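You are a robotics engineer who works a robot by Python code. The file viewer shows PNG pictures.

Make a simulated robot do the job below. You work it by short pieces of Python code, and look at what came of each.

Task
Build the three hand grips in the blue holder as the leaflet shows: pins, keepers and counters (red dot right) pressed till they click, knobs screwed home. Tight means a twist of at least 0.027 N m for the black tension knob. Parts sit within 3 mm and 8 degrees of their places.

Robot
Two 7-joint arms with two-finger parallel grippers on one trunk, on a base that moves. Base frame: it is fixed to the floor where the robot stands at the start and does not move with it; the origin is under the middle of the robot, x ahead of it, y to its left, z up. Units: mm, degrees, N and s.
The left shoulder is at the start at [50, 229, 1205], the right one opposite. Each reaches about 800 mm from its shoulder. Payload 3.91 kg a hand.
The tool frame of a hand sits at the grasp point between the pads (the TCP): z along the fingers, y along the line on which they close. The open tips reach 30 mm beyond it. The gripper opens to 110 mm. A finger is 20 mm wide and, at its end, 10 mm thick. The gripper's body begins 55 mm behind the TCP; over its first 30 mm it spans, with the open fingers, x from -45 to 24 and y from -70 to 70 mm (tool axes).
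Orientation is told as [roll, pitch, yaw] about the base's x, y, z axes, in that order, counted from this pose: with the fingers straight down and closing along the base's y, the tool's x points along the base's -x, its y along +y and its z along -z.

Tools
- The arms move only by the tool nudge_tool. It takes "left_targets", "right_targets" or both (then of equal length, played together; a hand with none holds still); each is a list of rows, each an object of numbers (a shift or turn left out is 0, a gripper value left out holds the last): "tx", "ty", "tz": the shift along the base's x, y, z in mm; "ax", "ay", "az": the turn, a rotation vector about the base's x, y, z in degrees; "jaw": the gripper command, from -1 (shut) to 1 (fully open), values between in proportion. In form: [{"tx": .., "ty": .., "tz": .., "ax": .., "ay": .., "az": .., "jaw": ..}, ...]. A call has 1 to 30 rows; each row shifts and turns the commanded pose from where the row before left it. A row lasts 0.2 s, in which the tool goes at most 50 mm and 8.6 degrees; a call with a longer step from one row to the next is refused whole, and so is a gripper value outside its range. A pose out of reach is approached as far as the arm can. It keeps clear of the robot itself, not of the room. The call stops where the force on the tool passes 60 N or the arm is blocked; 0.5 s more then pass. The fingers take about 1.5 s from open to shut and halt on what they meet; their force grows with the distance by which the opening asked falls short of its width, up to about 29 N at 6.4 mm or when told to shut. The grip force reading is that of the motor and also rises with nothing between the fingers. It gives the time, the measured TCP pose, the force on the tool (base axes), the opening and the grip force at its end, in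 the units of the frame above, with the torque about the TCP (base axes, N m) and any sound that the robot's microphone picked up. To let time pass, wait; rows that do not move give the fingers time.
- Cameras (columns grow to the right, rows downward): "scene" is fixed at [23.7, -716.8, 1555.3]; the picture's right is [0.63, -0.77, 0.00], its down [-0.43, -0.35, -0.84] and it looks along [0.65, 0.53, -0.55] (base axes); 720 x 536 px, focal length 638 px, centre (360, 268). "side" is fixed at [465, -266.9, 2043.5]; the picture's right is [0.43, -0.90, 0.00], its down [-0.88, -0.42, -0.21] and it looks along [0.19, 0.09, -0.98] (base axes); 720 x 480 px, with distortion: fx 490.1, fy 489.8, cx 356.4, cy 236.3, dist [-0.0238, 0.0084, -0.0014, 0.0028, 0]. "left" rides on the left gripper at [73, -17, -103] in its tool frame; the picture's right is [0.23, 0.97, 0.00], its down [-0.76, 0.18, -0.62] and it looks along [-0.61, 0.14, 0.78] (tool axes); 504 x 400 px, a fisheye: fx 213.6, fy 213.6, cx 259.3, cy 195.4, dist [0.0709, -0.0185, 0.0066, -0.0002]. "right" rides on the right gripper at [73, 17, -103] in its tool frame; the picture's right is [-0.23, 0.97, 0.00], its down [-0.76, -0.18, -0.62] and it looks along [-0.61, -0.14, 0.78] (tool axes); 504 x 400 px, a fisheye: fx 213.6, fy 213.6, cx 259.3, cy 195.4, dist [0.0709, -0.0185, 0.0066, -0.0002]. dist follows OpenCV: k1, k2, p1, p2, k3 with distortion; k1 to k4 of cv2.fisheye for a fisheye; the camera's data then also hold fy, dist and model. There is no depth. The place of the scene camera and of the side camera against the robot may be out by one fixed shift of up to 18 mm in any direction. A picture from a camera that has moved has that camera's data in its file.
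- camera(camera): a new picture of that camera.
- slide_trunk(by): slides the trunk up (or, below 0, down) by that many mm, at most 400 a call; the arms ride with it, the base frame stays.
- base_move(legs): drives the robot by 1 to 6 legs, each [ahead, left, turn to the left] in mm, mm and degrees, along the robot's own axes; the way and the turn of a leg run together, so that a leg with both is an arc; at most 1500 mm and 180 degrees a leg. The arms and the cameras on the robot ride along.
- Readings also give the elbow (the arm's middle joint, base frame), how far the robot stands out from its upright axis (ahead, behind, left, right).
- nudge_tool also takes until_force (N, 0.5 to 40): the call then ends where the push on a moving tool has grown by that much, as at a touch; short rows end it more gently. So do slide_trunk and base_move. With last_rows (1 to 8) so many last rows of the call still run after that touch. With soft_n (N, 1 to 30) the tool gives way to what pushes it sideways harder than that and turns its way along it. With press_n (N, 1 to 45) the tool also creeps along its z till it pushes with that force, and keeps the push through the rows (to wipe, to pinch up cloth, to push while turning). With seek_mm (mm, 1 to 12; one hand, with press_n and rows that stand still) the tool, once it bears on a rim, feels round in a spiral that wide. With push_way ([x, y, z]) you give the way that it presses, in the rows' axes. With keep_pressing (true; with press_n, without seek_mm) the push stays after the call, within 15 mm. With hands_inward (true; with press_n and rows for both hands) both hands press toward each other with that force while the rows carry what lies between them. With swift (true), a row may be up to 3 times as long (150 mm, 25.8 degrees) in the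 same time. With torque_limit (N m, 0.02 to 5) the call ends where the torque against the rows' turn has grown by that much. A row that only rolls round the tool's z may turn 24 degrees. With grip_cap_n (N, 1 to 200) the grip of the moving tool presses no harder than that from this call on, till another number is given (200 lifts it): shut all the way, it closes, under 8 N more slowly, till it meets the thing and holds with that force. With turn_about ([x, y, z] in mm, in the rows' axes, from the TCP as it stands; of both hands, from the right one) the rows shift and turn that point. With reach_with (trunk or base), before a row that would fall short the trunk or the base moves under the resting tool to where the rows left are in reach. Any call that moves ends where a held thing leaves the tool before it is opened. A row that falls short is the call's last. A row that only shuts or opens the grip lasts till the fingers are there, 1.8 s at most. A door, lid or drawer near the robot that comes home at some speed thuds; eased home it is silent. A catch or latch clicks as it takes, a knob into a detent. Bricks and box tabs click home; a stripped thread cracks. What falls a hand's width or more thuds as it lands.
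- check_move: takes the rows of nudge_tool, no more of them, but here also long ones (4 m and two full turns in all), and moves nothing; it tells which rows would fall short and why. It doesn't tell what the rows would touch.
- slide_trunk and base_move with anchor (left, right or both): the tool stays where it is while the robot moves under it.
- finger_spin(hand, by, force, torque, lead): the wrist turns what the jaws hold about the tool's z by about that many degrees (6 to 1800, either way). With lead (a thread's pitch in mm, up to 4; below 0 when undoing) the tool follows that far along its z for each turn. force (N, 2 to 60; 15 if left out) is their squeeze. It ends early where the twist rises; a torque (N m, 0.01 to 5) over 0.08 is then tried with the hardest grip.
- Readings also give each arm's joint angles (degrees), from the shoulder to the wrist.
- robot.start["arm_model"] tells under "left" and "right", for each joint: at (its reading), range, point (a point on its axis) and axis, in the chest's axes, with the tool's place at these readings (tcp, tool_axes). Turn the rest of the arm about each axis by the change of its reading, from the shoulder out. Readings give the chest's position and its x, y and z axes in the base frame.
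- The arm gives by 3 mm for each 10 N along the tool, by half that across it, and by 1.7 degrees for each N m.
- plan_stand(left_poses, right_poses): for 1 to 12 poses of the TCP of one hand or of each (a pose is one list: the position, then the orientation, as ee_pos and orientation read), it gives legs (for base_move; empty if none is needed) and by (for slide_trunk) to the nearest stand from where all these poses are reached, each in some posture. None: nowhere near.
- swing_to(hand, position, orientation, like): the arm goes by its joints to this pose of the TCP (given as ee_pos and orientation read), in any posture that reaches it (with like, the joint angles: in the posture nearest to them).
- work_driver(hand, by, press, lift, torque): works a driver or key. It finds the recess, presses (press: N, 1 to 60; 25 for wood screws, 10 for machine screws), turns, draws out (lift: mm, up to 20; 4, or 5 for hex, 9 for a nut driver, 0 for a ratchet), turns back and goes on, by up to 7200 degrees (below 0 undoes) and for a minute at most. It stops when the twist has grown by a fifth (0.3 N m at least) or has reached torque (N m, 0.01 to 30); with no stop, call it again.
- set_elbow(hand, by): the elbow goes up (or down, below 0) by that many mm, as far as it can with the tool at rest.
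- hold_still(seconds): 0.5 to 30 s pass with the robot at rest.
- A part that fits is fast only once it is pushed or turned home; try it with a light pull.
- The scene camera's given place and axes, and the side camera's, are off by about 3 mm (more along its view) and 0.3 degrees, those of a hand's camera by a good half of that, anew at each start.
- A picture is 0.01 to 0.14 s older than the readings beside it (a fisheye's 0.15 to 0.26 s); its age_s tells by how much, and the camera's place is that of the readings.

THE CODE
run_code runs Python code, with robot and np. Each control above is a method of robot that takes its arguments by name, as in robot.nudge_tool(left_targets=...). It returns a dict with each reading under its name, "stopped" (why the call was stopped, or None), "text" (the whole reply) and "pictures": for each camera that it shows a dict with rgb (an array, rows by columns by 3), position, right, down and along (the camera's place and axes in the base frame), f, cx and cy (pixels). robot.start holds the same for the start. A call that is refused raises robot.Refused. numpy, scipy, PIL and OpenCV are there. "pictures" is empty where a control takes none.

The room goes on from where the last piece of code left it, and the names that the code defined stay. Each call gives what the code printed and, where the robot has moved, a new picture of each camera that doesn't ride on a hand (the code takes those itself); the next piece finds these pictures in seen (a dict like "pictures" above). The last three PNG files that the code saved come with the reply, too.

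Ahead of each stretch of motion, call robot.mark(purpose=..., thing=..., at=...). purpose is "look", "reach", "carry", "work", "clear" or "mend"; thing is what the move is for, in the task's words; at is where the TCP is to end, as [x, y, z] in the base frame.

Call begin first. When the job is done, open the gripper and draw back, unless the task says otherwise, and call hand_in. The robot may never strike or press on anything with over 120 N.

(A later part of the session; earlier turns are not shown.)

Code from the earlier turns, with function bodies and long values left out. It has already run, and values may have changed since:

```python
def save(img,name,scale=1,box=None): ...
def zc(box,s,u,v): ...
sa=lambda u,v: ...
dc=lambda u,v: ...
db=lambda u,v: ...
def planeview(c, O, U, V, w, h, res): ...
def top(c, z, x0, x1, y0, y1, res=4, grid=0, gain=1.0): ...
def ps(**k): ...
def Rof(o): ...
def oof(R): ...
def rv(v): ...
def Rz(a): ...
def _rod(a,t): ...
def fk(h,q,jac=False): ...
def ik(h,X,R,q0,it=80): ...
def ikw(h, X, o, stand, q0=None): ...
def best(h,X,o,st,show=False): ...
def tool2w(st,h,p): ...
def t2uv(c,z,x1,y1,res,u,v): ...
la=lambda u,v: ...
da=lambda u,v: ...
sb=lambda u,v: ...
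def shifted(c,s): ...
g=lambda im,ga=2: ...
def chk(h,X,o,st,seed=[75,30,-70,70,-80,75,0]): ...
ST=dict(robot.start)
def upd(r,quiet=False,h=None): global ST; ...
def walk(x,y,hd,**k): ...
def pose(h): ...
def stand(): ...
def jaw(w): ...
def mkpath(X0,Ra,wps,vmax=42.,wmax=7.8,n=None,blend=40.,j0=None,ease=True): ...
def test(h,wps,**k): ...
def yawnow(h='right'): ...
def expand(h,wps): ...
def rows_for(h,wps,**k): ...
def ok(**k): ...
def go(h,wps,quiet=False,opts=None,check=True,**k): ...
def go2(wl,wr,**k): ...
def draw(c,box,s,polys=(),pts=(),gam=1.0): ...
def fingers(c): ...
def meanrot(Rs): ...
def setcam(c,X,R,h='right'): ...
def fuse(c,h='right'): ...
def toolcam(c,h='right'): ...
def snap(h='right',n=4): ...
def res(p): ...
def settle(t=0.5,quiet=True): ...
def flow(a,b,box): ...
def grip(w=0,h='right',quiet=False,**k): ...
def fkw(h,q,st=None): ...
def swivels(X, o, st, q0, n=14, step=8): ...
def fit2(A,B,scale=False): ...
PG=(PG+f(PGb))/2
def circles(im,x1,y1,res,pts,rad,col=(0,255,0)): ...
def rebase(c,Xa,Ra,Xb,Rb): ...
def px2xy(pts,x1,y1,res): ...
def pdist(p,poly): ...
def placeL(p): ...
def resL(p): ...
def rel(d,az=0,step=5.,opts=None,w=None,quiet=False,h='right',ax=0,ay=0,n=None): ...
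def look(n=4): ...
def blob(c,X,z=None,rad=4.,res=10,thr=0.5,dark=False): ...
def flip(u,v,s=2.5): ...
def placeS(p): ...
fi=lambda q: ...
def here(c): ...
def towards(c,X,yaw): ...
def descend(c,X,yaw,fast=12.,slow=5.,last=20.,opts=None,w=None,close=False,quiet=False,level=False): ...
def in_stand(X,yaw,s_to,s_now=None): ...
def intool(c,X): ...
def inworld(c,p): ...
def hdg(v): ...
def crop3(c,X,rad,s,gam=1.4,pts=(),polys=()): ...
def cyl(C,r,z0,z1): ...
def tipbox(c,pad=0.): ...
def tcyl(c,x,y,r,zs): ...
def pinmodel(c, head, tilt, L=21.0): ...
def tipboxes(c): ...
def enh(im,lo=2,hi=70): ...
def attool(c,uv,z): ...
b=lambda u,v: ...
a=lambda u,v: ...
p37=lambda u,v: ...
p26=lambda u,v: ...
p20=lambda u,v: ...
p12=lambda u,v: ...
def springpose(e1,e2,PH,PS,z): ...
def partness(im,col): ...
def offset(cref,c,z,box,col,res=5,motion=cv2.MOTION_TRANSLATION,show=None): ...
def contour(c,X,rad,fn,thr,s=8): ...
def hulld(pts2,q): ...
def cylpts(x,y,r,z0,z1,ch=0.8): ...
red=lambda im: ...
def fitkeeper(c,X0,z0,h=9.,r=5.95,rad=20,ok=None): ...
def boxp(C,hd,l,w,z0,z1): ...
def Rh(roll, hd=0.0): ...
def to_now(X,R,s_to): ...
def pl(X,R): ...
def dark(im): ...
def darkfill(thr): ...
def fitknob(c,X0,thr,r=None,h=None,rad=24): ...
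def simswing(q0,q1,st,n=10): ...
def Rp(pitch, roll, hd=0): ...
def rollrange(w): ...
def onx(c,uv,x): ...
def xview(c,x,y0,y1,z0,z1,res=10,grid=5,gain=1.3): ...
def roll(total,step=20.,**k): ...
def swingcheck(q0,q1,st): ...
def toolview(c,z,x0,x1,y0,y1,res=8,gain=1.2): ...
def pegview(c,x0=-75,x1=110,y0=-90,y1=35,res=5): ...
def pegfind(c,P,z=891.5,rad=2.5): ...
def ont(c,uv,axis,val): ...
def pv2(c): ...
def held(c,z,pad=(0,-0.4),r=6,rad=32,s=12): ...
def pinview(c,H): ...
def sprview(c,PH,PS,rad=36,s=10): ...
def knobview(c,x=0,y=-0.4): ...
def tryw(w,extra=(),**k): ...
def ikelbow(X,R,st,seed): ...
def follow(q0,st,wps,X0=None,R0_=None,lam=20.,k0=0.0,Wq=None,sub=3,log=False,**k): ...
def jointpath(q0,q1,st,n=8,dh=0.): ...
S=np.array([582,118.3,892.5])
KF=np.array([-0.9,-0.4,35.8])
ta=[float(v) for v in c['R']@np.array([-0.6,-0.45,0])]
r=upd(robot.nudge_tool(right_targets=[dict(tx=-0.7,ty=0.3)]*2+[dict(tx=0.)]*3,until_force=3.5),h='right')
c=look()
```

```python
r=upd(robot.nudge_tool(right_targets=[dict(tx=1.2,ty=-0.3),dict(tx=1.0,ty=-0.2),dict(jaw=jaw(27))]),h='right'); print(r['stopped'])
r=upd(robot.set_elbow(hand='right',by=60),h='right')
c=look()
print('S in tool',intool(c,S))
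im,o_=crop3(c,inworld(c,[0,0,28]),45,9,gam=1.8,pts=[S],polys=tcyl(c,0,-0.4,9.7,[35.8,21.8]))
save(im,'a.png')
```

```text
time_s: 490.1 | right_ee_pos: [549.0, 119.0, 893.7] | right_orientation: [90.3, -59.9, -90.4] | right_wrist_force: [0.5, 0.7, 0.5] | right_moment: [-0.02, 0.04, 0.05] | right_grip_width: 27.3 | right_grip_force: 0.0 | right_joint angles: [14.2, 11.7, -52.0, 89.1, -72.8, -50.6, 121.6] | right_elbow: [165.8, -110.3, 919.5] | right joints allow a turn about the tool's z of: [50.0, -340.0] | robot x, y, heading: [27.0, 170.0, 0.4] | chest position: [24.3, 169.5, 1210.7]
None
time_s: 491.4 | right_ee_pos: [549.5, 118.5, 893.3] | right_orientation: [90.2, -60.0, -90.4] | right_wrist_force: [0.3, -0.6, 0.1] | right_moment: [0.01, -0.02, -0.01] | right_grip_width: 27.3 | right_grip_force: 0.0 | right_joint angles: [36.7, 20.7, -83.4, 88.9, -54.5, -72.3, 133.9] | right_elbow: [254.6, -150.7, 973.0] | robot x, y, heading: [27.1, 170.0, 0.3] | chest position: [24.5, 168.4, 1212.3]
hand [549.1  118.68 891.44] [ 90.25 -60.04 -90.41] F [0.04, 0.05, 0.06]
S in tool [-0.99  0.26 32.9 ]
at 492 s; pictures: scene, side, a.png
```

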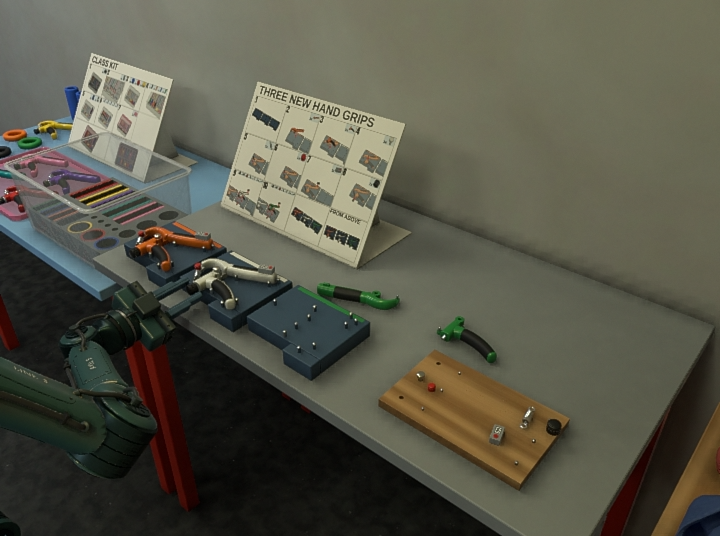

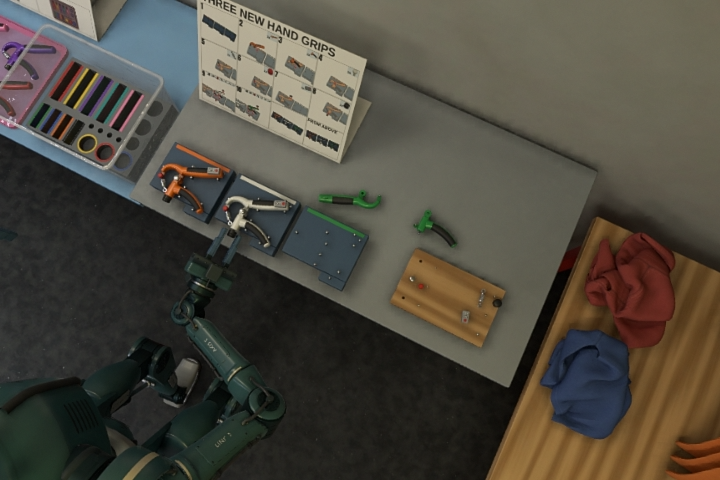

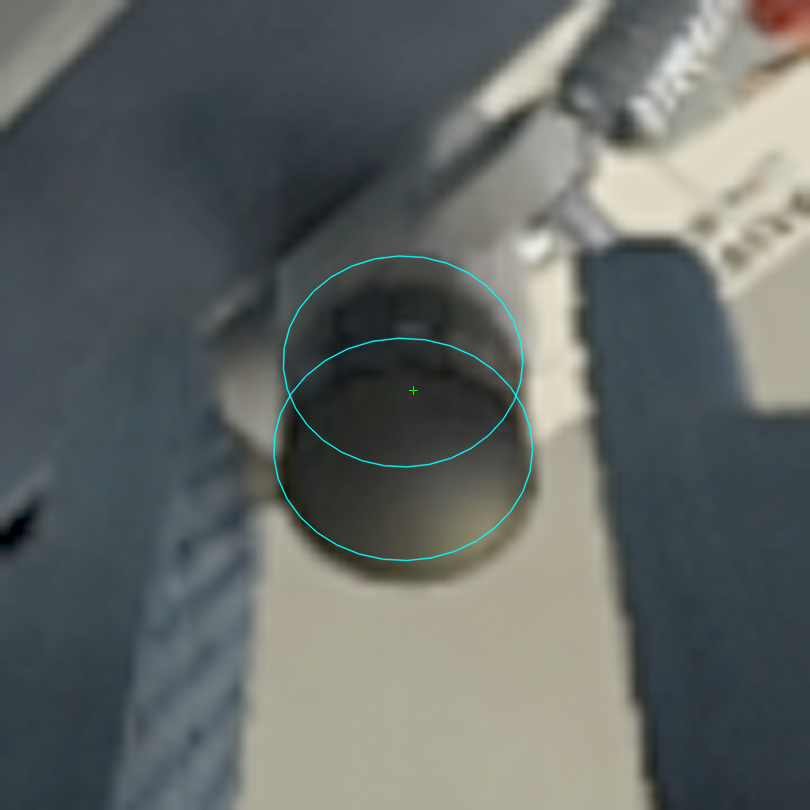

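```python
d=c['R']@np.array([-1.7,0.2,0]); print(d)
r=upd(robot.nudge_tool(right_targets=[dict(tx=float(d[0]),ty=float(d[1]),tz=float(d[2]))]),h='right')
c=snap()
print(c['X'])
im,o_=crop3(c,inworld(c,[0,0,28]),45,9,gam=1.8,pts=[S],polys=tcyl(c,0,-0.4,9.7,[35.8,21.8]))
save(im,'a.png')
```

```text
[-0.01 -0.68  1.57]
time_s: 492.3 | right_ee_pos: [549.1, 118.9, 892.7] | right_orientation: [90.2, -60.0, -90.3] | right_wrist_force: [-0.6, -0.2, -0.5] | right_moment: [-0.05, -0.03, 0.03] | right_grip_width: 27.3 | right_grip_force: 0.0 | right_joint angles: [36.6, 20.7, -83.2, 89.2, -54.4, -72.1, 133.5] | right_elbow: [254.6, -150.7, 973.0] | right joints allow a turn about the tool's z of: [50.0, -340.0] | robot x, y, heading: [27.1, 170.0, 0.4] | chest position: [24.5, 168.4, 1212.3]
[548.92 118.94 892.66]
at 492 s; pictures: scene, side, a.png
```

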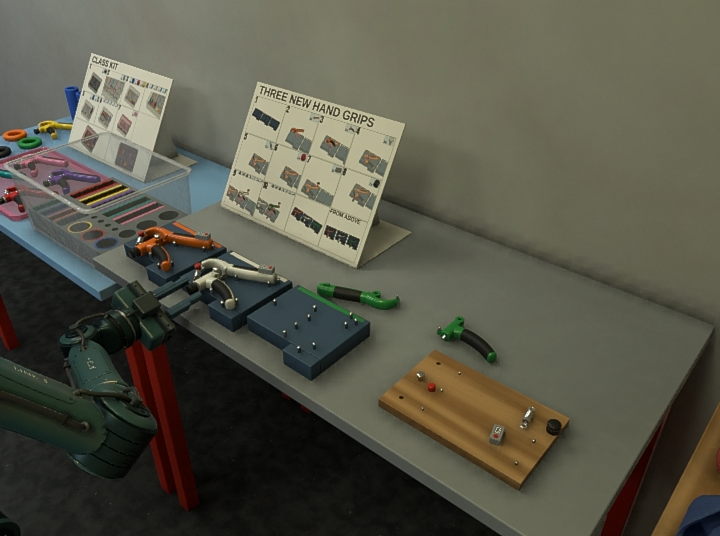

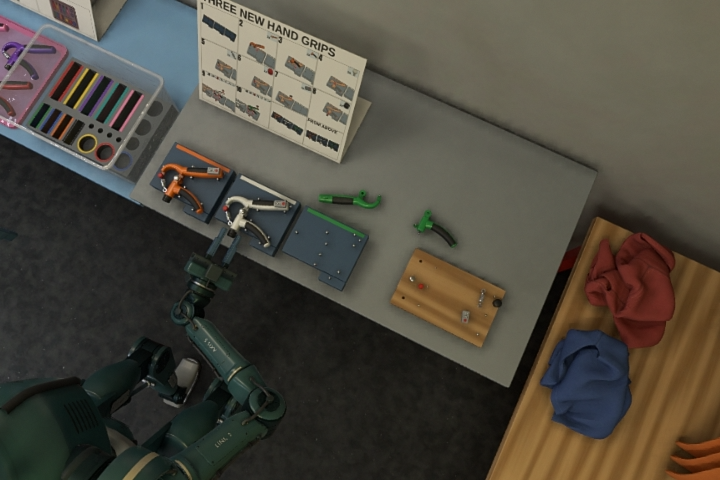

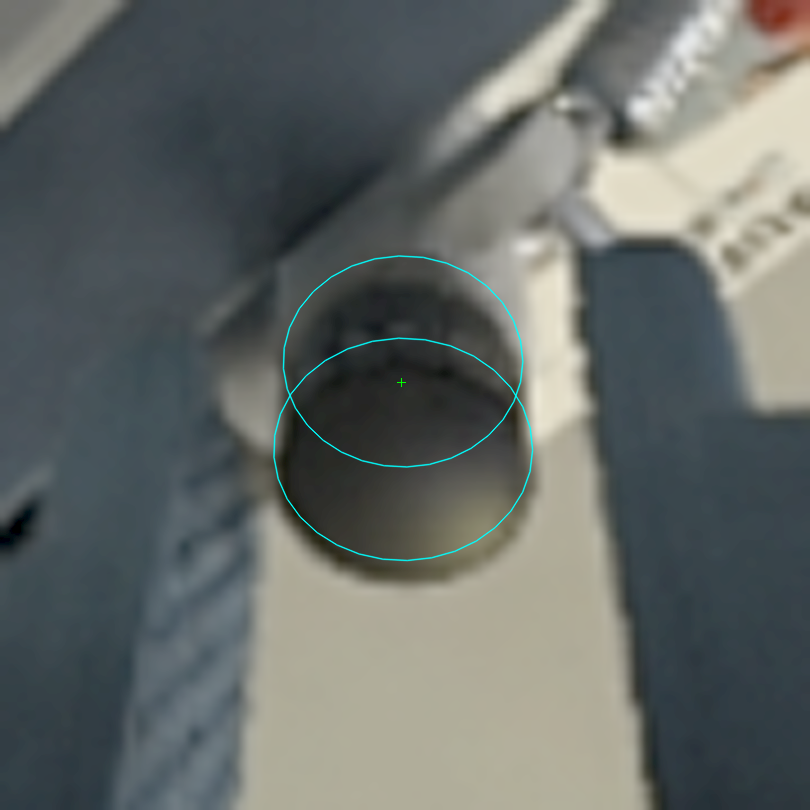

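```python
robot.mark(purpose='work',thing='knob',at=[552,118.3,892.5])
r=robot.finger_spin(hand='right',by=1800,force=12,torque=0.045,lead=0.8)
upd(r,h='right'); print('STOP:',r['stopped'])
c=snap()
im,o_=crop3(c,inworld(c,[0,0,28]),45,9,gam=1.8,pts=[S],polys=tcyl(c,0,-0.4,9.7,[35.8,21.8]))
save(im,'a.png'); print(c['X'])
```

```text
time_s: 558.6 | right_ee_pos: [551.5, 117.1, 893.7] | right_orientation: [89.4, -29.6, -90.4] | right_wrist_force: [0.8, -0.3, 0.3] | right_mean force: [0.05, -0.08, -0.11] | right_moment: [0.03, 0.0, 0.0] | right_grip_width: 29.5 | right_grip_force: 0.0 | right_joint angles: [7.7, 5.3, -41.1, 89.4, -78.2, -41.9, 147.2] | right_elbow: [132.8, -74.6, 907.0] | robot x, y, heading: [27.1, 170.0, 0.4] | chest position: [24.5, 168.4, 1212.8] | fingers rolled: 1110.0 | strokes: 7
STOP: None
[550.57 116.69 893.99]
at 559 s; pictures: scene, side, a.png
```

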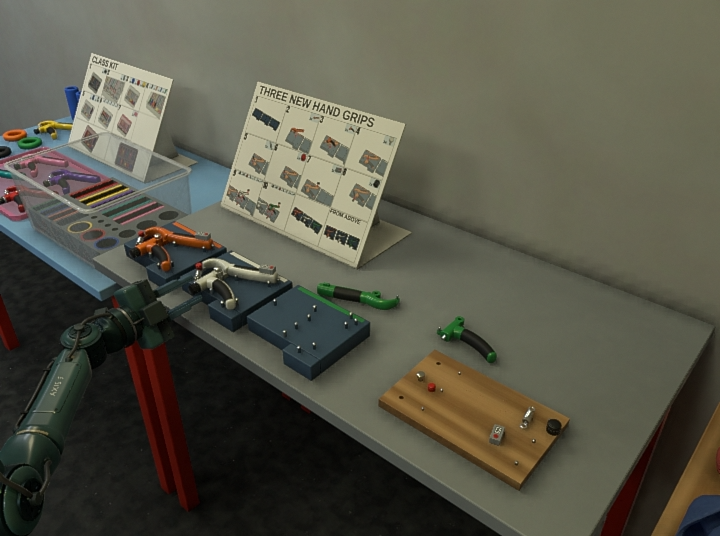

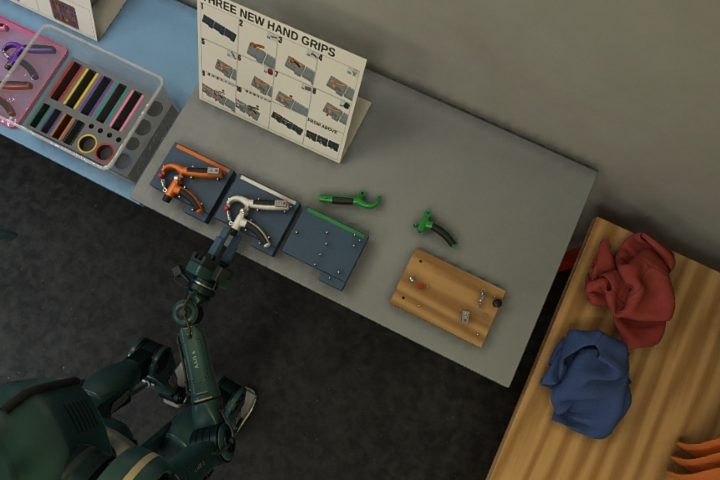

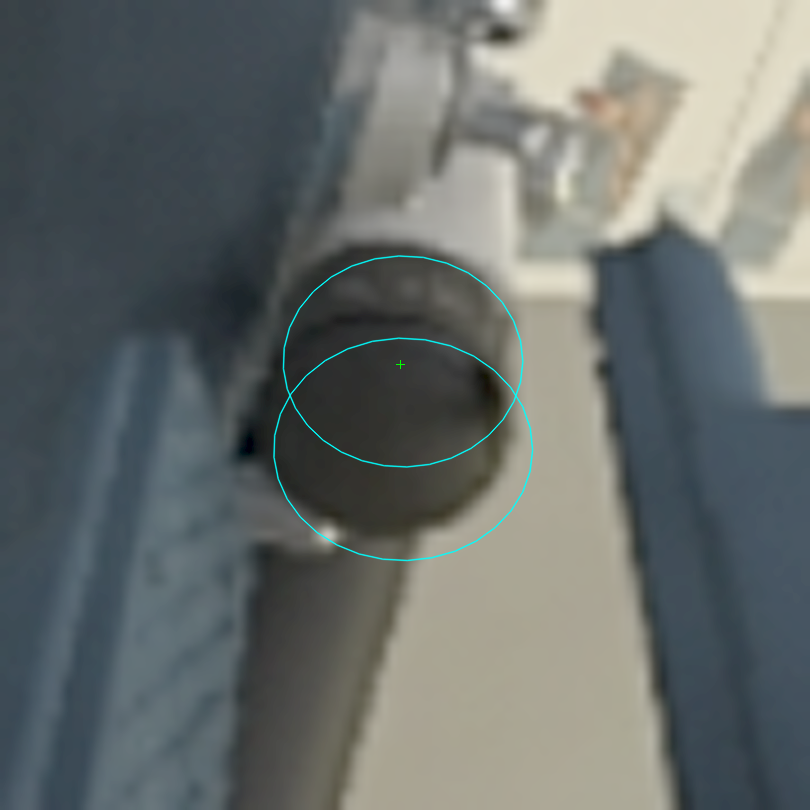

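```python
r=upd(robot.set_elbow(hand='right',by=90),h='right')
c=snap()
print(c['X'],intool(c,S))
im,o_=crop3(c,inworld(c,[0,0,28]),45,9,gam=1.8,pts=[S],polys=tcyl(c,0,-0.4,9.7,[35.8,21.8]))
save(im,'a.png')
```

```text
time_s: 560.4 | right_ee_pos: [551.6, 116.9, 893.6] | right_orientation: [89.4, -29.6, -90.5] | right_wrist_force: [-0.2, 0.8, -0.4] | right_moment: [0.01, -0.01, 0.05] | right_grip_width: 29.5 | right_grip_force: 0.1 | right_joint angles: [43.2, 21.1, -91.3, 89.4, -48.3, -77.2, 167.3] | right_elbow: [278.8, -154.4, 993.0] | robot x, y, heading: [27.1, 170.0, 0.3] | chest position: [24.4, 168.3, 1212.1]
[550.63 116.48 893.91] [ 2.52  0.16 31.36]
at 560 s; pictures: scene, side, a.png
```

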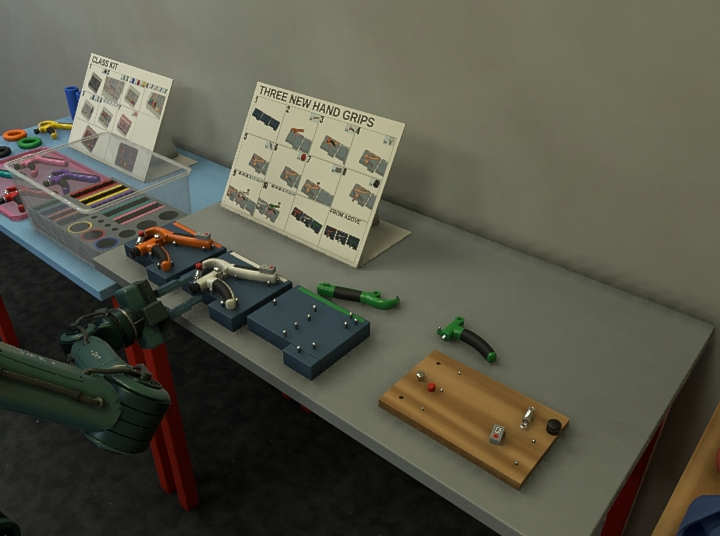

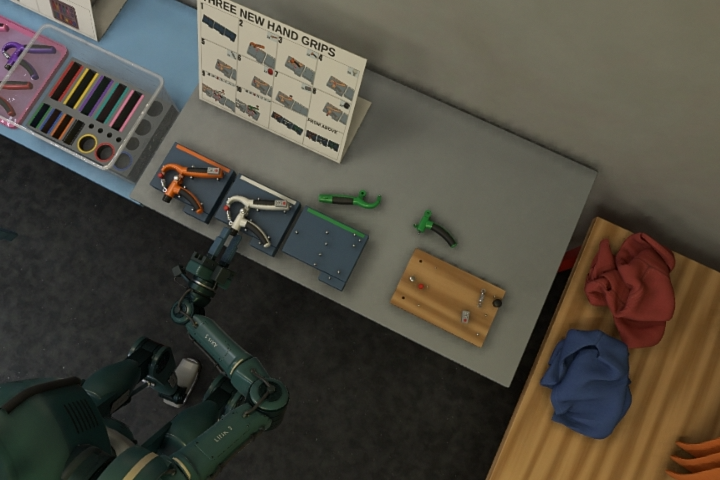

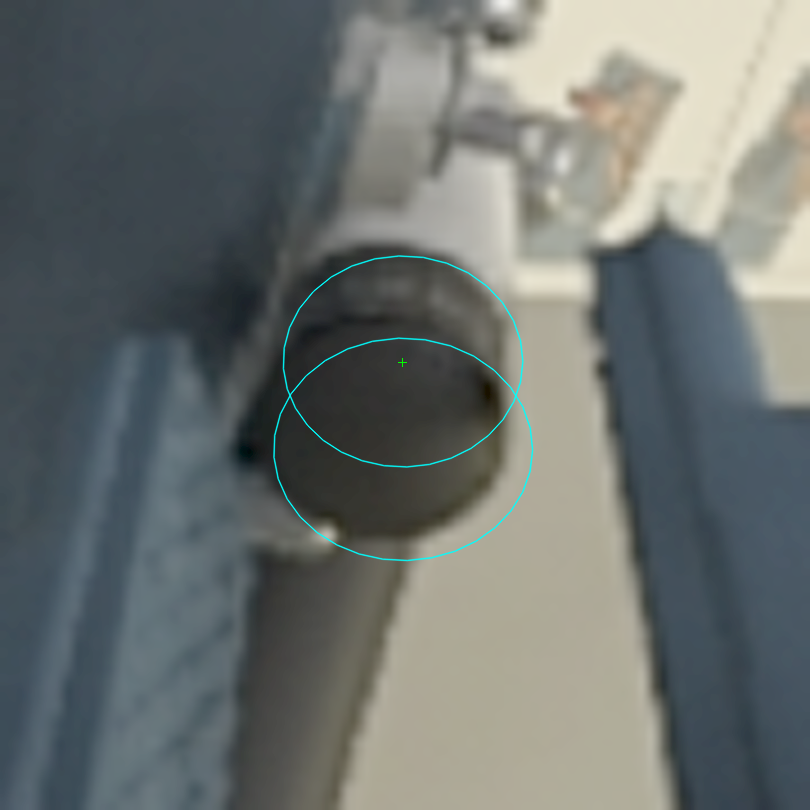

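```python
r=upd(robot.nudge_tool(right_targets=[dict(ty=0.6,tz=-1.7)]),quiet=True)
r=robot.finger_spin(hand='right',by=900,force=12,torque=0.045,lead=0.8)
upd(r,h='right'); print('STOP:',r['stopped'])
c=snap()
im,o_=crop3(c,inworld(c,[0,0,28]),45,9,gam=1.8,pts=[S],polys=tcyl(c,0,-0.4,9.7,[35.8,21.8]))
save(im,'a.png'); print(c['X'])
```

```text
time_s: 580.6 | right_ee_pos: [551.4, 117.9, 891.0] | right_orientation: [-88.4, -77.4, 88.0] | right_wrist_force: [0.3, 0.2, -0.5] | right_mean force: [-0.12, -0.18, -0.17] | right_moment: [-0.02, 0.03, 0.05] | right_grip_width: 29.5 | right_grip_force: 0.1 | right_joint angles: [40.1, 20.9, -87.6, 88.7, -51.2, -74.7, 93.0] | right_elbow: [270.5, -151.8, 984.7] | robot x, y, heading: [27.1, 170.0, 0.4] | chest position: [24.5, 168.4, 1212.8] | fingers rolled: 85.0 | strokes: 3 | stopped: the twist at the wrist rose to the torque asked for
STOP: the twist at the wrist rose to the torque asked for
[550.94 117.85 891.45]
at 581 s; pictures: scene, side, a.png
```

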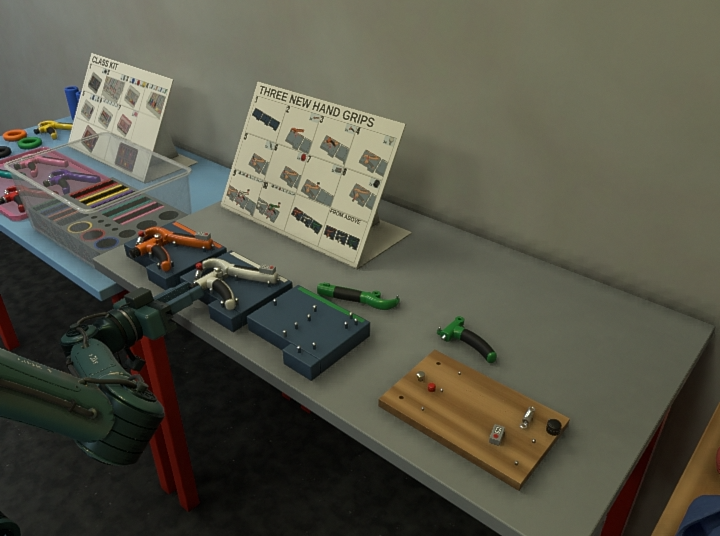

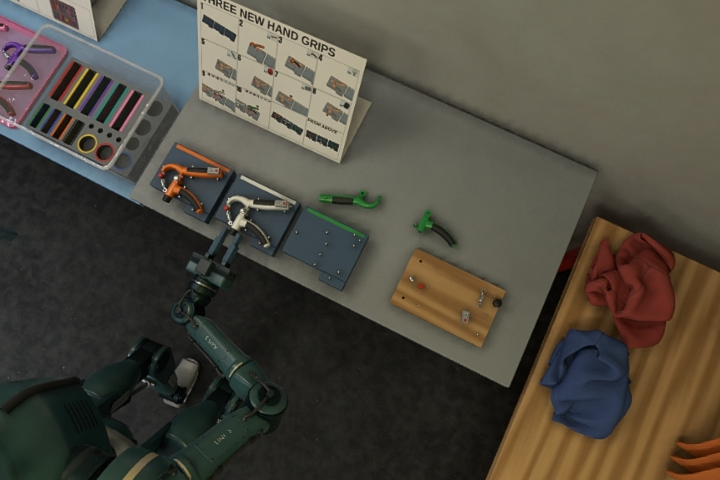

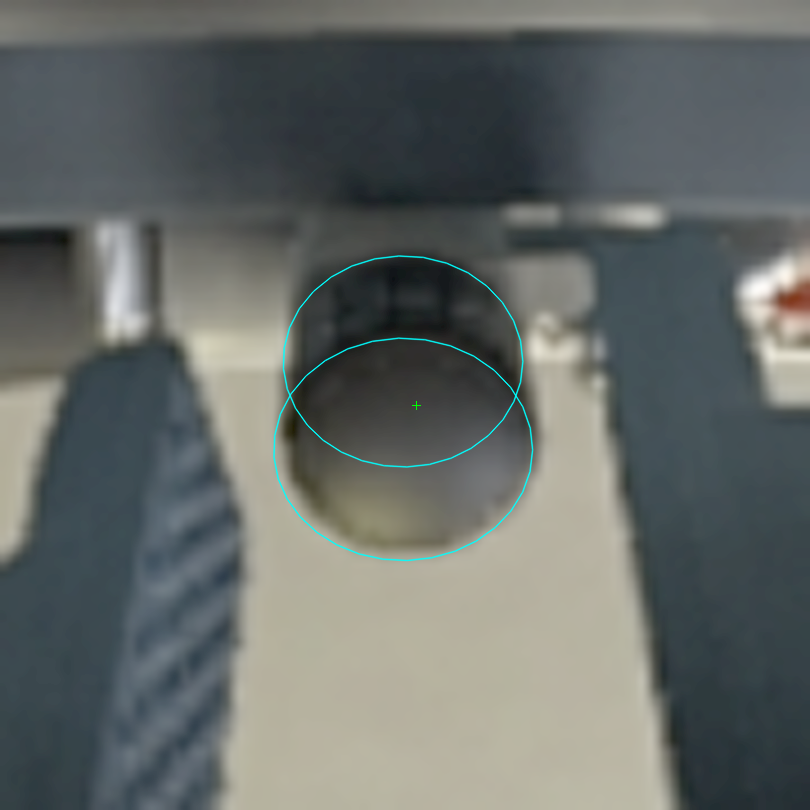

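```python
D=snap('side',4); Sc=snap('scene',4)
save(top(D,860,560,900,-560,0,res=2.6,grid=20,gain=1.3),'a.png')
print(PG)
st=(27.1,170.0,0.4,1212.8)
q0=ST['right_joint angles']; print(q0)
for stand in [(230,-50),(250,-30),(260,-60)]:
    s=(stand[0],stand[1],0,1210)
    print(stand)
    chk('right',[773,-87,886],[0,0,-247],s,seed=[76,60,-77,95,-94,90,-100])
    chk('right',[773,-87,990],[0,0,-247],s,seed=[76,60,-77,95,-94,90,-100])
    chk('right',[670.7,-110.5,918],[0,0,-68.5],s,seed=[76,60,-77,95,-94,90,60])
    chk('right',[808,-340,885],[0,0,-105],s,seed=[76,60,-77,95,-94,90,0])
    chk('right',[604.5,-121,918],[0,0,-105],s,seed=[76,60,-77,95,-94,90,0])
    chk('right',[699,-532,898],[0,0,-130],s,seed=[76,60,-77,95,-94,90,0])
```

```text
[[ 645.67  -23.77]
 [ 677.43  -90.34]
 [ 651.53 -101.49]
 [ 676.76 -163.13]
 [ 702.35 -153.23]
 [ 694.43 -170.85]
 [ 621.54  -99.53]
 [ 594.44  -99.43]
 [ 602.78 -158.46]
 [ 581.07 -145.98]]
[40.1, 20.9, -87.6, 88.7, -51.2, -74.7, 93.0]
(230, -50)
[773 -87 886] [0, 0, -247] [ 77.75   9.26 -95.55  61.05 -97.12  77.66 120.14] 0.0 32.3 [ 581.74 -309.17 1142.55]
[773 -87 990] [0, 0, -247] [ 91.48  11.46 -98.52  67.32 -85.45  82.99 122.46] 0.0 32.0 [ 587.74 -321.14 1215.06]
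[ 671. -110.  918.] [0, 0, -68.5] [ 83.18  23.82 -99.86  96.11 -97.7   78.2  -37.88] 0.0 36.8 [ 569.11 -386.12 1172.  ]
[ 808 -340  885] [0, 0, -105] [ 76.24  35.85 -91.19  59.96 -95.13  76.44 -50.17] 0.0 38.6 [ 535.4  -444.28 1147.08]
[ 604. -121.  918.] [0, 0, -105] [  82.62   28.88 -101.22  111.84 -101.68   78.83    9.74] 0.0 32.2 [ 558.15 -411.47 1170.11]
[ 699 -532  898] [0, 0, -130] [ 68.44  67.43 -82.42  76.3  -95.11  76.06 -41.05] 0.0 38.9 [ 408.75 -557.62 1162.02]
(250, -30)
[773 -87 886] [0, 0, -247] [ 77.64  15.24 -95.75  70.65 -98.46  77.67 123.92] 0.0 37.3 [ 596.88 -321.24 1142.95]
[773 -87 990] [0, 0, -247] [ 92.24  17.1  -99.1   76.38 -85.89  82.32 125.82] 0.0 32.7 [ 602.02 -331.21 1218.7 ]
[ 671. -110.  918.] [0, 0, -68.5] [ 82.74  28.55 -99.87 102.74 -99.32  78.49 -35.83] 0.0 36.5 [ 579.07 -389.8  1171.04]
[ 808 -340  885] [0, 0, -105] [ 75.5   41.47 -90.7   66.6  -96.    76.26 -49.09] 0.0 38.7 [ 537.69 -449.27 1148.31]
[ 604. -121.  918.] [0, 0, -105] [  81.67   33.41 -101.11  117.78 -103.67   79.54   11.3 ] 0.0 26.2 [ 566.22 -413.26 1167.15]
[ 699 -532  898] [0, 0, -130] [ 65.93  71.4  -80.47  78.21 -94.76  75.43 -43.22] 0.0 39.6 [ 408.78 -546.5  1165.1 ]
(260, -60)
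[773 -87 886] [0, 0, -247] [ 77.58  11.45 -96.1   70.01 -98.7   77.92 127.13] 0.0 34.4 [ 610.15 -330.97 1141.79]
[773 -87 990] [0, 0, -247] [ 92.48  13.17 -99.43  75.76 -85.43  82.03 129.07] 0.0 33.0 [ 616.22 -340.35 1220.06]
[ 671. -110.  918.] [0, 0, -68.5] [  83.36   23.66 -100.82  101.97  -98.91   78.17  -31.7 ] 0.0 36.8 [ 599.47 -395.35 1172.57]
[ 808 -340  885] [0, 0, -105] [ 75.73  40.74 -91.57  71.49 -96.94  76.3  -43.28] 0.0 38.7 [ 550.2  -476.13 1148.41]
[ 604. -121.  918.] [0, 0, -105] [  82.77   27.52 -102.48  116.74 -103.05   78.94   16.19] 0.0 27.3 [ 591.19 -414.86 1170.02]
[ 699 -532  898] [0, 0, -130] [ 64.95  72.62 -80.19  85.66 -96.38  75.37 -36.79] 0.0 39.6 [ 412.46 -578.94 1165.94]
at 581 s; pictures: a.png
```

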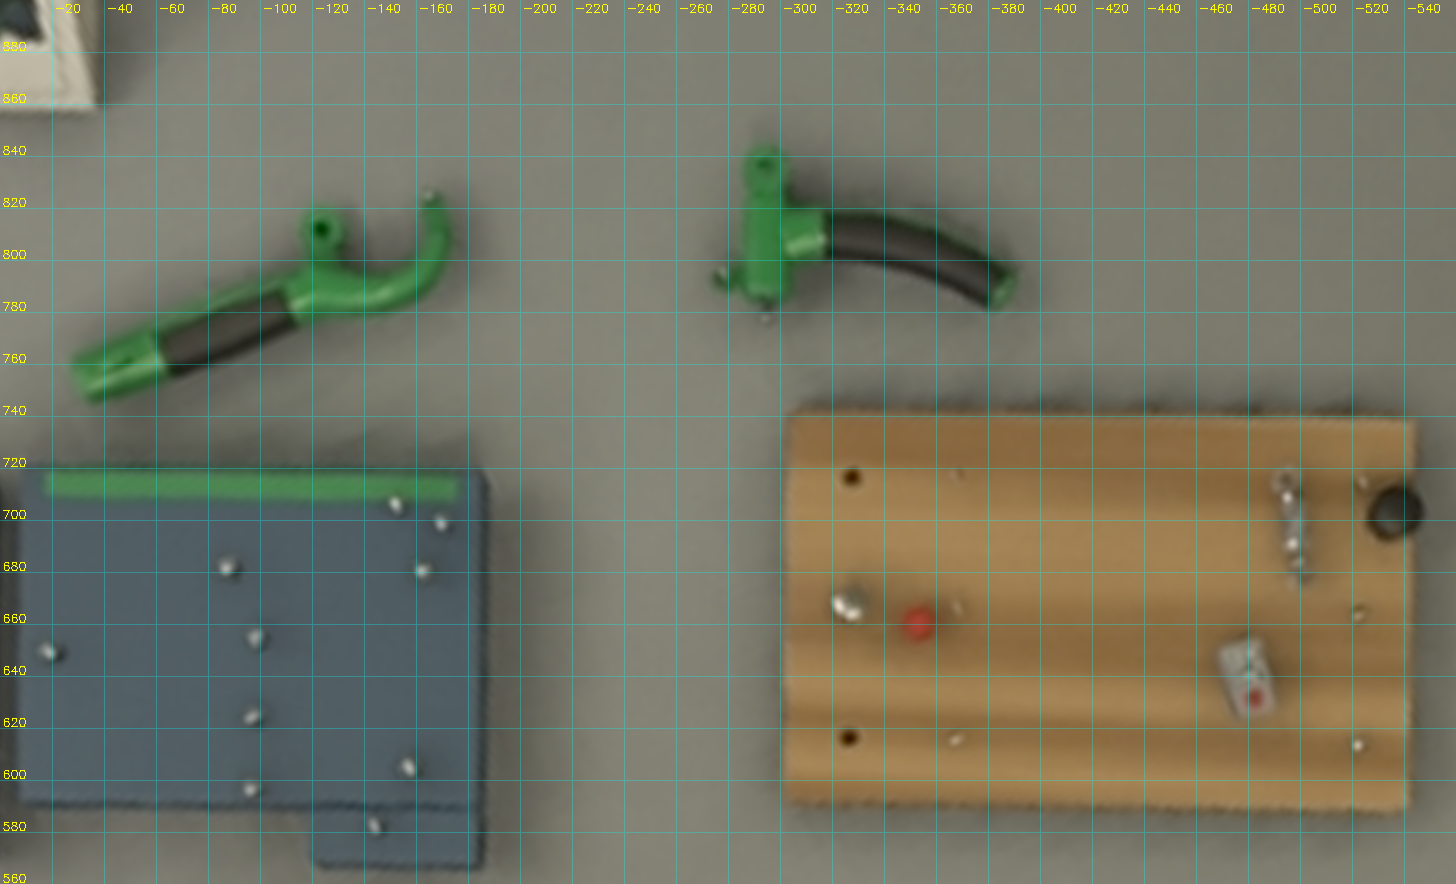

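```python
X,R=pose('right')
qa=chk('right',[495,118,893],R,st,seed=q0)
for tgt,yaw in [([550,123,1000],-248),([500,123,1000],-248),([480,100,1010],-248)]:
    qb=chk('right',tgt,[0,0,yaw],st,seed=[92,15,-99,76,-86,82,125])
    swingcheck(qa,qb,st)
    simswing(qa,qb,st)
```

```text
[495 118 893] [-88.4 -77.4  88. ] [ 16.63  20.22 -66.65  98.27 -67.91 -65.53  80.98] 0.0 43.2 [ 172.06 -147.87  930.26]
[ 550  123 1000] [0, 0, -248] [  94.09   15.99 -100.64   75.91  -83.81   81.77  127.49] 0.0 33.2 [ 382.08 -122.98 1230.81]
  dev 199 sink 0 maxx 550 miny 118
0.0 [495. 118. 893.] tip [529. 118. 893.] cam [399. 116. 802.] wrist [305. 119. 894.] elbow [ 172. -148.  930.]
0.1 [516. 180. 926.] tip [549. 190. 929.] cam [434. 152. 826.] wrist [335. 126. 909.] elbow [ 209. -145.  944.]
0.2 [521. 235. 951.] tip [549. 254. 955.] cam [457. 182. 848.] wrist [365. 131. 927.] elbow [ 243. -142.  963.]
0.3 [515. 279. 965.] tip [537. 305. 967.] cam [472. 202. 866.] wrist [393. 134. 948.] elbow [ 275. -139.  986.]
0.4 [504. 308. 967.] tip [519. 338. 966.] cam [482. 210. 881.] wrist [421. 137. 972.] elbow [ 303. -137. 1013.]
0.5 [495. 318. 960.] tip [503. 350. 953.] cam [494. 203. 894.] wrist [448. 138. 999.] elbow [ 328. -134. 1044.]
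0.6 [492. 308. 950.] tip [496. 339. 935.] cam [508. 183. 911.] wrist [ 474.  137. 1030.] elbow [ 349. -132. 1077.]
0.7 [499. 281. 942.] tip [499. 307. 920.] cam [525. 152. 937.] wrist [ 497.  136. 1065.] elbow [ 364. -129. 1114.]
0.8 [513. 238. 944.] tip [512. 257. 916.] cam [544. 113. 975.] wrist [ 518.  133. 1103.] elbow [ 375. -127. 1152.]
0.9 [532. 183. 963.] tip [531. 193. 930.] cam [ 559.   72. 1028.] wrist [ 536.  129. 1144.] elbow [ 381. -125. 1191.]
1.0 [ 550.  123. 1000.] tip [550. 123. 966.] cam [ 568.   33. 1095.] wrist [ 550.  123. 1190.] elbow [ 382. -123. 1231.]
[ 500  123 1000] [0, 0, -248] [  95.82   20.41 -101.82   90.09  -84.47   80.25  137.03] 0.0 34.7 [ 375.59 -146.26 1238.92]
  dev 201 sink 0 maxx 516 miny 118
0.0 [495. 118. 893.] tip [529. 118. 893.] cam [399. 116. 802.] wrist [305. 119. 894.] elbow [ 172. -148.  930.]
0.1 [514. 181. 934.] tip [546. 191. 937.] cam [432. 155. 833.] wrist [333. 125. 915.] elbow [ 209. -147.  945.]
0.2 [513. 237. 967.] tip [541. 256. 972.] cam [450. 187. 862.] wrist [359. 130. 938.] elbow [ 244. -147.  965.]
0.3 [500. 281. 987.] tip [521. 308. 991.] cam [458. 209. 884.] wrist [384. 133. 962.] elbow [ 276. -146.  989.]
0.4 [481. 310. 993.] tip [494. 341. 993.] cam [461. 217. 901.] wrist [407. 135. 989.] elbow [ 304. -146. 1017.]
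0.5 [463. 320. 987.] tip [469. 353. 982.] cam [464. 210. 915.] wrist [ 428.  136. 1017.] elbow [ 328. -146. 1049.]
0.6 [452. 311. 975.] tip [453. 343. 962.] cam [471. 189. 930.] wrist [ 447.  136. 1048.] elbow [ 348. -146. 1084.]
0.7 [452. 284. 963.] tip [450. 310. 942.] cam [483. 156. 952.] wrist [ 464.  135. 1080.] elbow [ 362. -146. 1121.]
0.8 [463. 240. 960.] tip [460. 260. 932.] cam [497. 116. 985.] wrist [ 479.  132. 1115.] elbow [ 372. -146. 1159.]
0.9 [480. 185. 970.] tip [479. 195. 938.] cam [ 511.   73. 1033.] wrist [ 491.  128. 1151.] elbow [ 377. -146. 1199.]
1.0 [ 500.  123. 1000.] tip [500. 123. 966.] cam [ 518.   33. 1095.] wrist [ 500.  123. 1190.] elbow [ 376. -146. 1239.]
[ 480  100 1010] [0, 0, -248] [  97.83   25.75 -102.18   97.66  -84.09   80.43  139.06] 0.0 32.9 [ 365.14 -173.66 1247.85]
  dev 208 sink 0 maxx 515 miny 100
0.0 [495. 118. 893.] tip [529. 118. 893.] cam [399. 116. 802.] wrist [305. 119. 894.] elbow [ 172. -148.  930.]
0.1 [513. 179. 938.] tip [545. 189. 942.] cam [433. 153. 837.] wrist [333. 123. 918.] elbow [ 210. -150.  946.]
0.2 [511. 233. 974.] tip [539. 253. 980.] cam [450. 184. 868.] wrist [358. 125. 943.] elbow [ 245. -152.  967.]
0.3 [496. 275. 997.] tip [ 516.  302. 1001.] cam [456. 204. 893.] wrist [382. 126. 970.] elbow [ 276. -155.  993.]
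0.4 [ 474.  302. 1004.] tip [ 487.  333. 1006.] cam [456. 210. 912.] wrist [403. 126. 998.] elbow [ 304. -157. 1023.]
0.5 [ 454.  309. 1000.] tip [460. 343. 995.] cam [457. 200. 926.] wrist [ 422.  124. 1028.] elbow [ 327. -160. 1056.]
0.6 [442. 298. 988.] tip [442. 329. 975.] cam [462. 176. 941.] wrist [ 439.  122. 1060.] elbow [ 345. -162. 1092.]
0.7 [439. 268. 976.] tip [437. 294. 955.] cam [472. 140. 964.] wrist [ 453.  118. 1093.] elbow [ 358. -165. 1129.]
0.8 [448. 222. 972.] tip [445. 241. 944.] cam [483.  97. 997.] wrist [ 465.  113. 1127.] elbow [ 366. -168. 1169.]
0.9 [463. 164. 982.] tip [461. 174. 949.] cam [ 494.   52. 1045.] wrist [ 474.  107. 1163.] elbow [ 368. -171. 1208.]
1.0 [ 480.  100. 1010.] tip [480. 100. 976.] cam [ 498.   10. 1105.] wrist [ 480.  100. 1200.] elbow [ 365. -174. 1248.]
at 581 s; pictures: none, as the robot has not moved
```

```python
robot.mark(purpose='clear',thing='knob',at=[485,118,897])
r=upd(robot.nudge_tool(right_targets=[dict(tx=-10.),dict(tx=-22.),dict(tx=-22.,tz=3.),dict(tx=-12.,tz=3.)]),h='right')
q0=ST['right_joint angles']
st=tuple(ST['robot x, y, heading'])+(ST['chest position'][2],)
for tgt,yaw in [([520,150,1005],-248),([540,135,1005],-248)]:
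    qb=chk('right',tgt,[0,0,yaw],st,seed=[92,15,-99,76,-86,82,125])
    swingcheck(q0,qb,st)
    simswing(q0,qb,st)
c=snap(); save(c['rgb'],'a.png',2)
```

```text
time_s: 581.8 | right_ee_pos: [484.3, 116.6, 897.6] | right_orientation: [-88.1, -77.5, 87.8] | right_wrist_force: [-0.5, 0.4, -0.2] | right_moment: [-0.01, 0.0, -0.01] | right_grip_width: 29.5 | right_grip_force: 0.1 | right_joint angles: [35.7, 24.5, -90.1, 101.7, -54.5, -83.3, 87.9] | right_elbow: [243.2, -171.7, 966.0] | right joints allow a turn about the tool's z of: [90.0, -300.0] | robot x, y, heading: [27.1, 170.0, 0.4] | chest position: [26.0, 169.7, 1205.2]
[ 520  150 1005] [0, 0, -248] [  97.15   14.23 -102.01   81.5   -81.52   80.98  134.27] 0.0 34.0 [ 382.55 -113.68 1239.13]
  dev 176 sink 0 maxx 520 miny 120
0.0 [487. 120. 898.] tip [521. 119. 898.] cam [391. 117. 807.] wrist [297. 121. 899.] elbow [ 249. -168.  969.]
0.1 [509. 179. 929.] tip [542. 189. 931.] cam [425. 153. 831.] wrist [328. 125. 915.] elbow [ 274. -162.  987.]
0.2 [515. 233. 954.] tip [544. 251. 958.] cam [447. 182. 853.] wrist [358. 128. 934.] elbow [ 297. -157. 1008.]
0.3 [509. 276. 970.] tip [531. 302. 973.] cam [460. 202. 873.] wrist [387. 132. 956.] elbow [ 318. -152. 1031.]
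0.4 [497. 306. 976.] tip [512. 336. 975.] cam [469. 210. 889.] wrist [414. 135. 982.] elbow [ 337. -146. 1056.]
0.5 [485. 318. 972.] tip [493. 350. 965.] cam [478. 205. 904.] wrist [ 439.  138. 1011.] elbow [ 353. -141. 1084.]
0.6 [478. 313. 963.] tip [481. 343. 949.] cam [489. 188. 922.] wrist [ 461.  141. 1042.] elbow [ 365. -135. 1113.]
0.7 [480. 290. 956.] tip [479. 316. 935.] cam [503. 160. 948.] wrist [ 481.  143. 1077.] elbow [ 375. -130. 1143.]
0.8 [489. 253. 957.] tip [488. 272. 929.] cam [518. 127. 985.] wrist [ 498.  146. 1114.] elbow [ 381. -124. 1175.]
0.9 [504. 204. 972.] tip [503. 214. 940.] cam [ 531.   92. 1036.] wrist [ 511.  148. 1154.] elbow [ 383. -119. 1207.]
1.0 [ 520.  150. 1005.] tip [520. 150. 971.] cam [ 538.   60. 1100.] wrist [ 520.  150. 1195.] elbow [ 383. -114. 1239.]
[ 540  135 1005] [0, 0, -248] [  96.29   15.01 -101.37   77.63  -81.9    81.86  129.83] 0.0 33.1 [ 382.24 -117.8  1234.69]
  dev 181 sink 0 maxx 540 miny 120
0.0 [487. 120. 898.] tip [521. 119. 898.] cam [391. 117. 807.] wrist [297. 121. 899.] elbow [ 249. -168.  969.]
0.1 [511. 177. 927.] tip [543. 187. 929.] cam [427. 150. 829.] wrist [329. 123. 913.] elbow [ 274. -163.  987.]
0.2 [519. 229. 950.] tip [548. 247. 953.] cam [451. 177. 849.] wrist [361. 126. 931.] elbow [ 297. -158. 1007.]
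0.3 [517. 271. 964.] tip [539. 296. 966.] cam [468. 195. 867.] wrist [391. 128. 952.] elbow [ 317. -153. 1030.]
0.4 [508. 298. 968.] tip [524. 328. 966.] cam [480. 201. 883.] wrist [421. 130. 977.] elbow [ 336. -148. 1055.]
0.5 [500. 309. 963.] tip [509. 341. 956.] cam [492. 195. 898.] wrist [ 448.  131. 1005.] elbow [ 351. -143. 1082.]
0.6 [497. 302. 955.] tip [501. 333. 940.] cam [506. 176. 917.] wrist [ 473.  133. 1037.] elbow [ 364. -138. 1111.]
0.7 [500. 278. 949.] tip [501. 304. 927.] cam [522. 148. 944.] wrist [ 495.  134. 1072.] elbow [ 373. -133. 1140.]
0.8 [511. 240. 952.] tip [511. 258. 924.] cam [538. 114. 982.] wrist [ 514.  134. 1111.] elbow [ 380. -128. 1171.]
0.9 [526. 190. 970.] tip [526. 200. 937.] cam [ 551.   78. 1035.] wrist [ 529.  135. 1152.] elbow [ 383. -123. 1203.]
1.0 [ 540.  135. 1005.] tip [540. 135. 971.] cam [ 558.   45. 1100.] wrist [ 540.  135. 1195.] elbow [ 382. -118. 1235.]
at 582 s; pictures: scene, side, a.png
```

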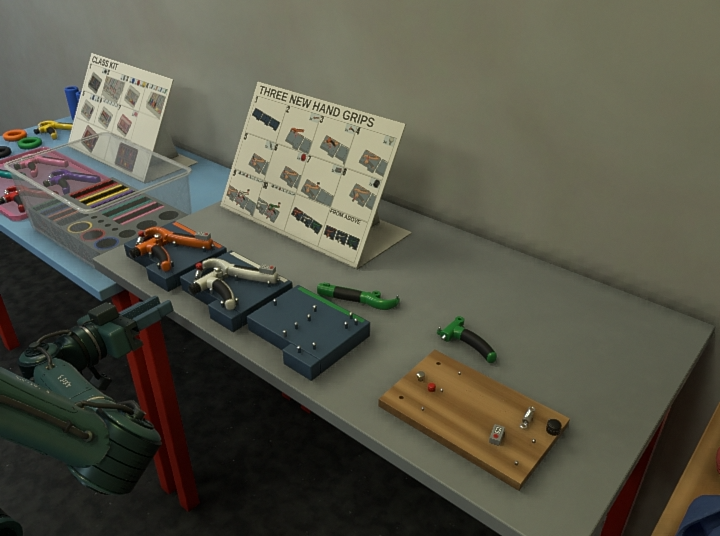

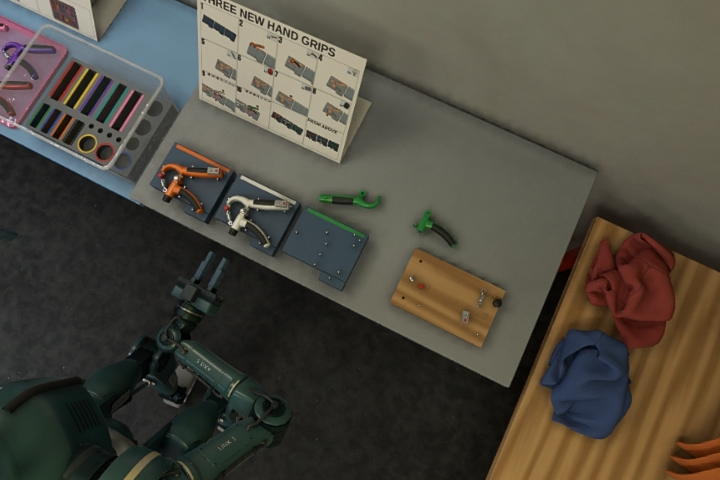

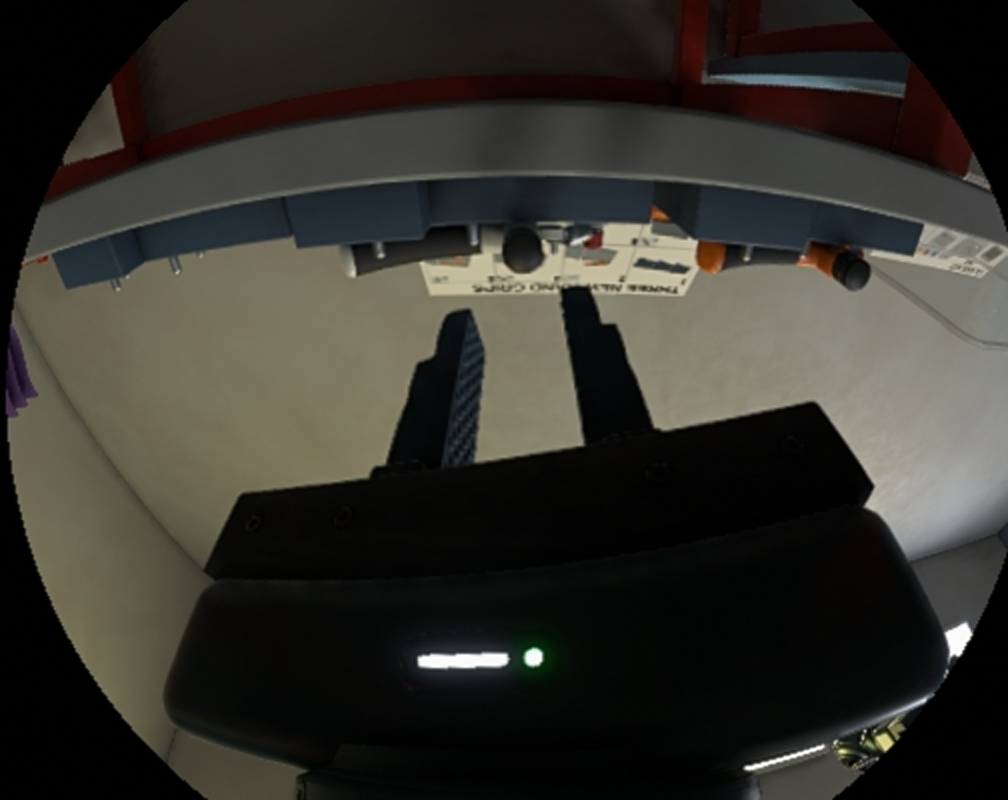

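```python
robot.mark(purpose='reach',thing='green long handle',at=[773,-87,886])
try:
    r=upd(robot.swing_to(hand='right',position=[520,150,1005],orientation=[0,0,112],like=[97,14,-102,81.5,-81.5,81,134]),h='right'); print(r['stopped'])
except robot.Refused as e: print('REF',e)
c=snap(); save(c['rgb'],'a.png',2)
```

```text
time_s: 586.0 | right_ee_pos: [520.0, 149.3, 1005.3] | right_orientation: [0.1, -0.3, 111.8] | right_wrist_force: [0.2, -0.7, 0.0] | right_moment: [0.01, -0.01, -0.01] | right_grip_width: 29.5 | right_grip_force: 0.1 | right_joint angles: [97.1, 13.6, -101.8, 80.4, -81.2, 81.1, 133.8] | right_elbow: [378.3, -116.9, 1239.1] | robot x, y, heading: [27.1, 170.0, 0.4] | chest position: [24.0, 167.8, 1203.5]
None
at 586 s; pictures: scene, side, a.png
```

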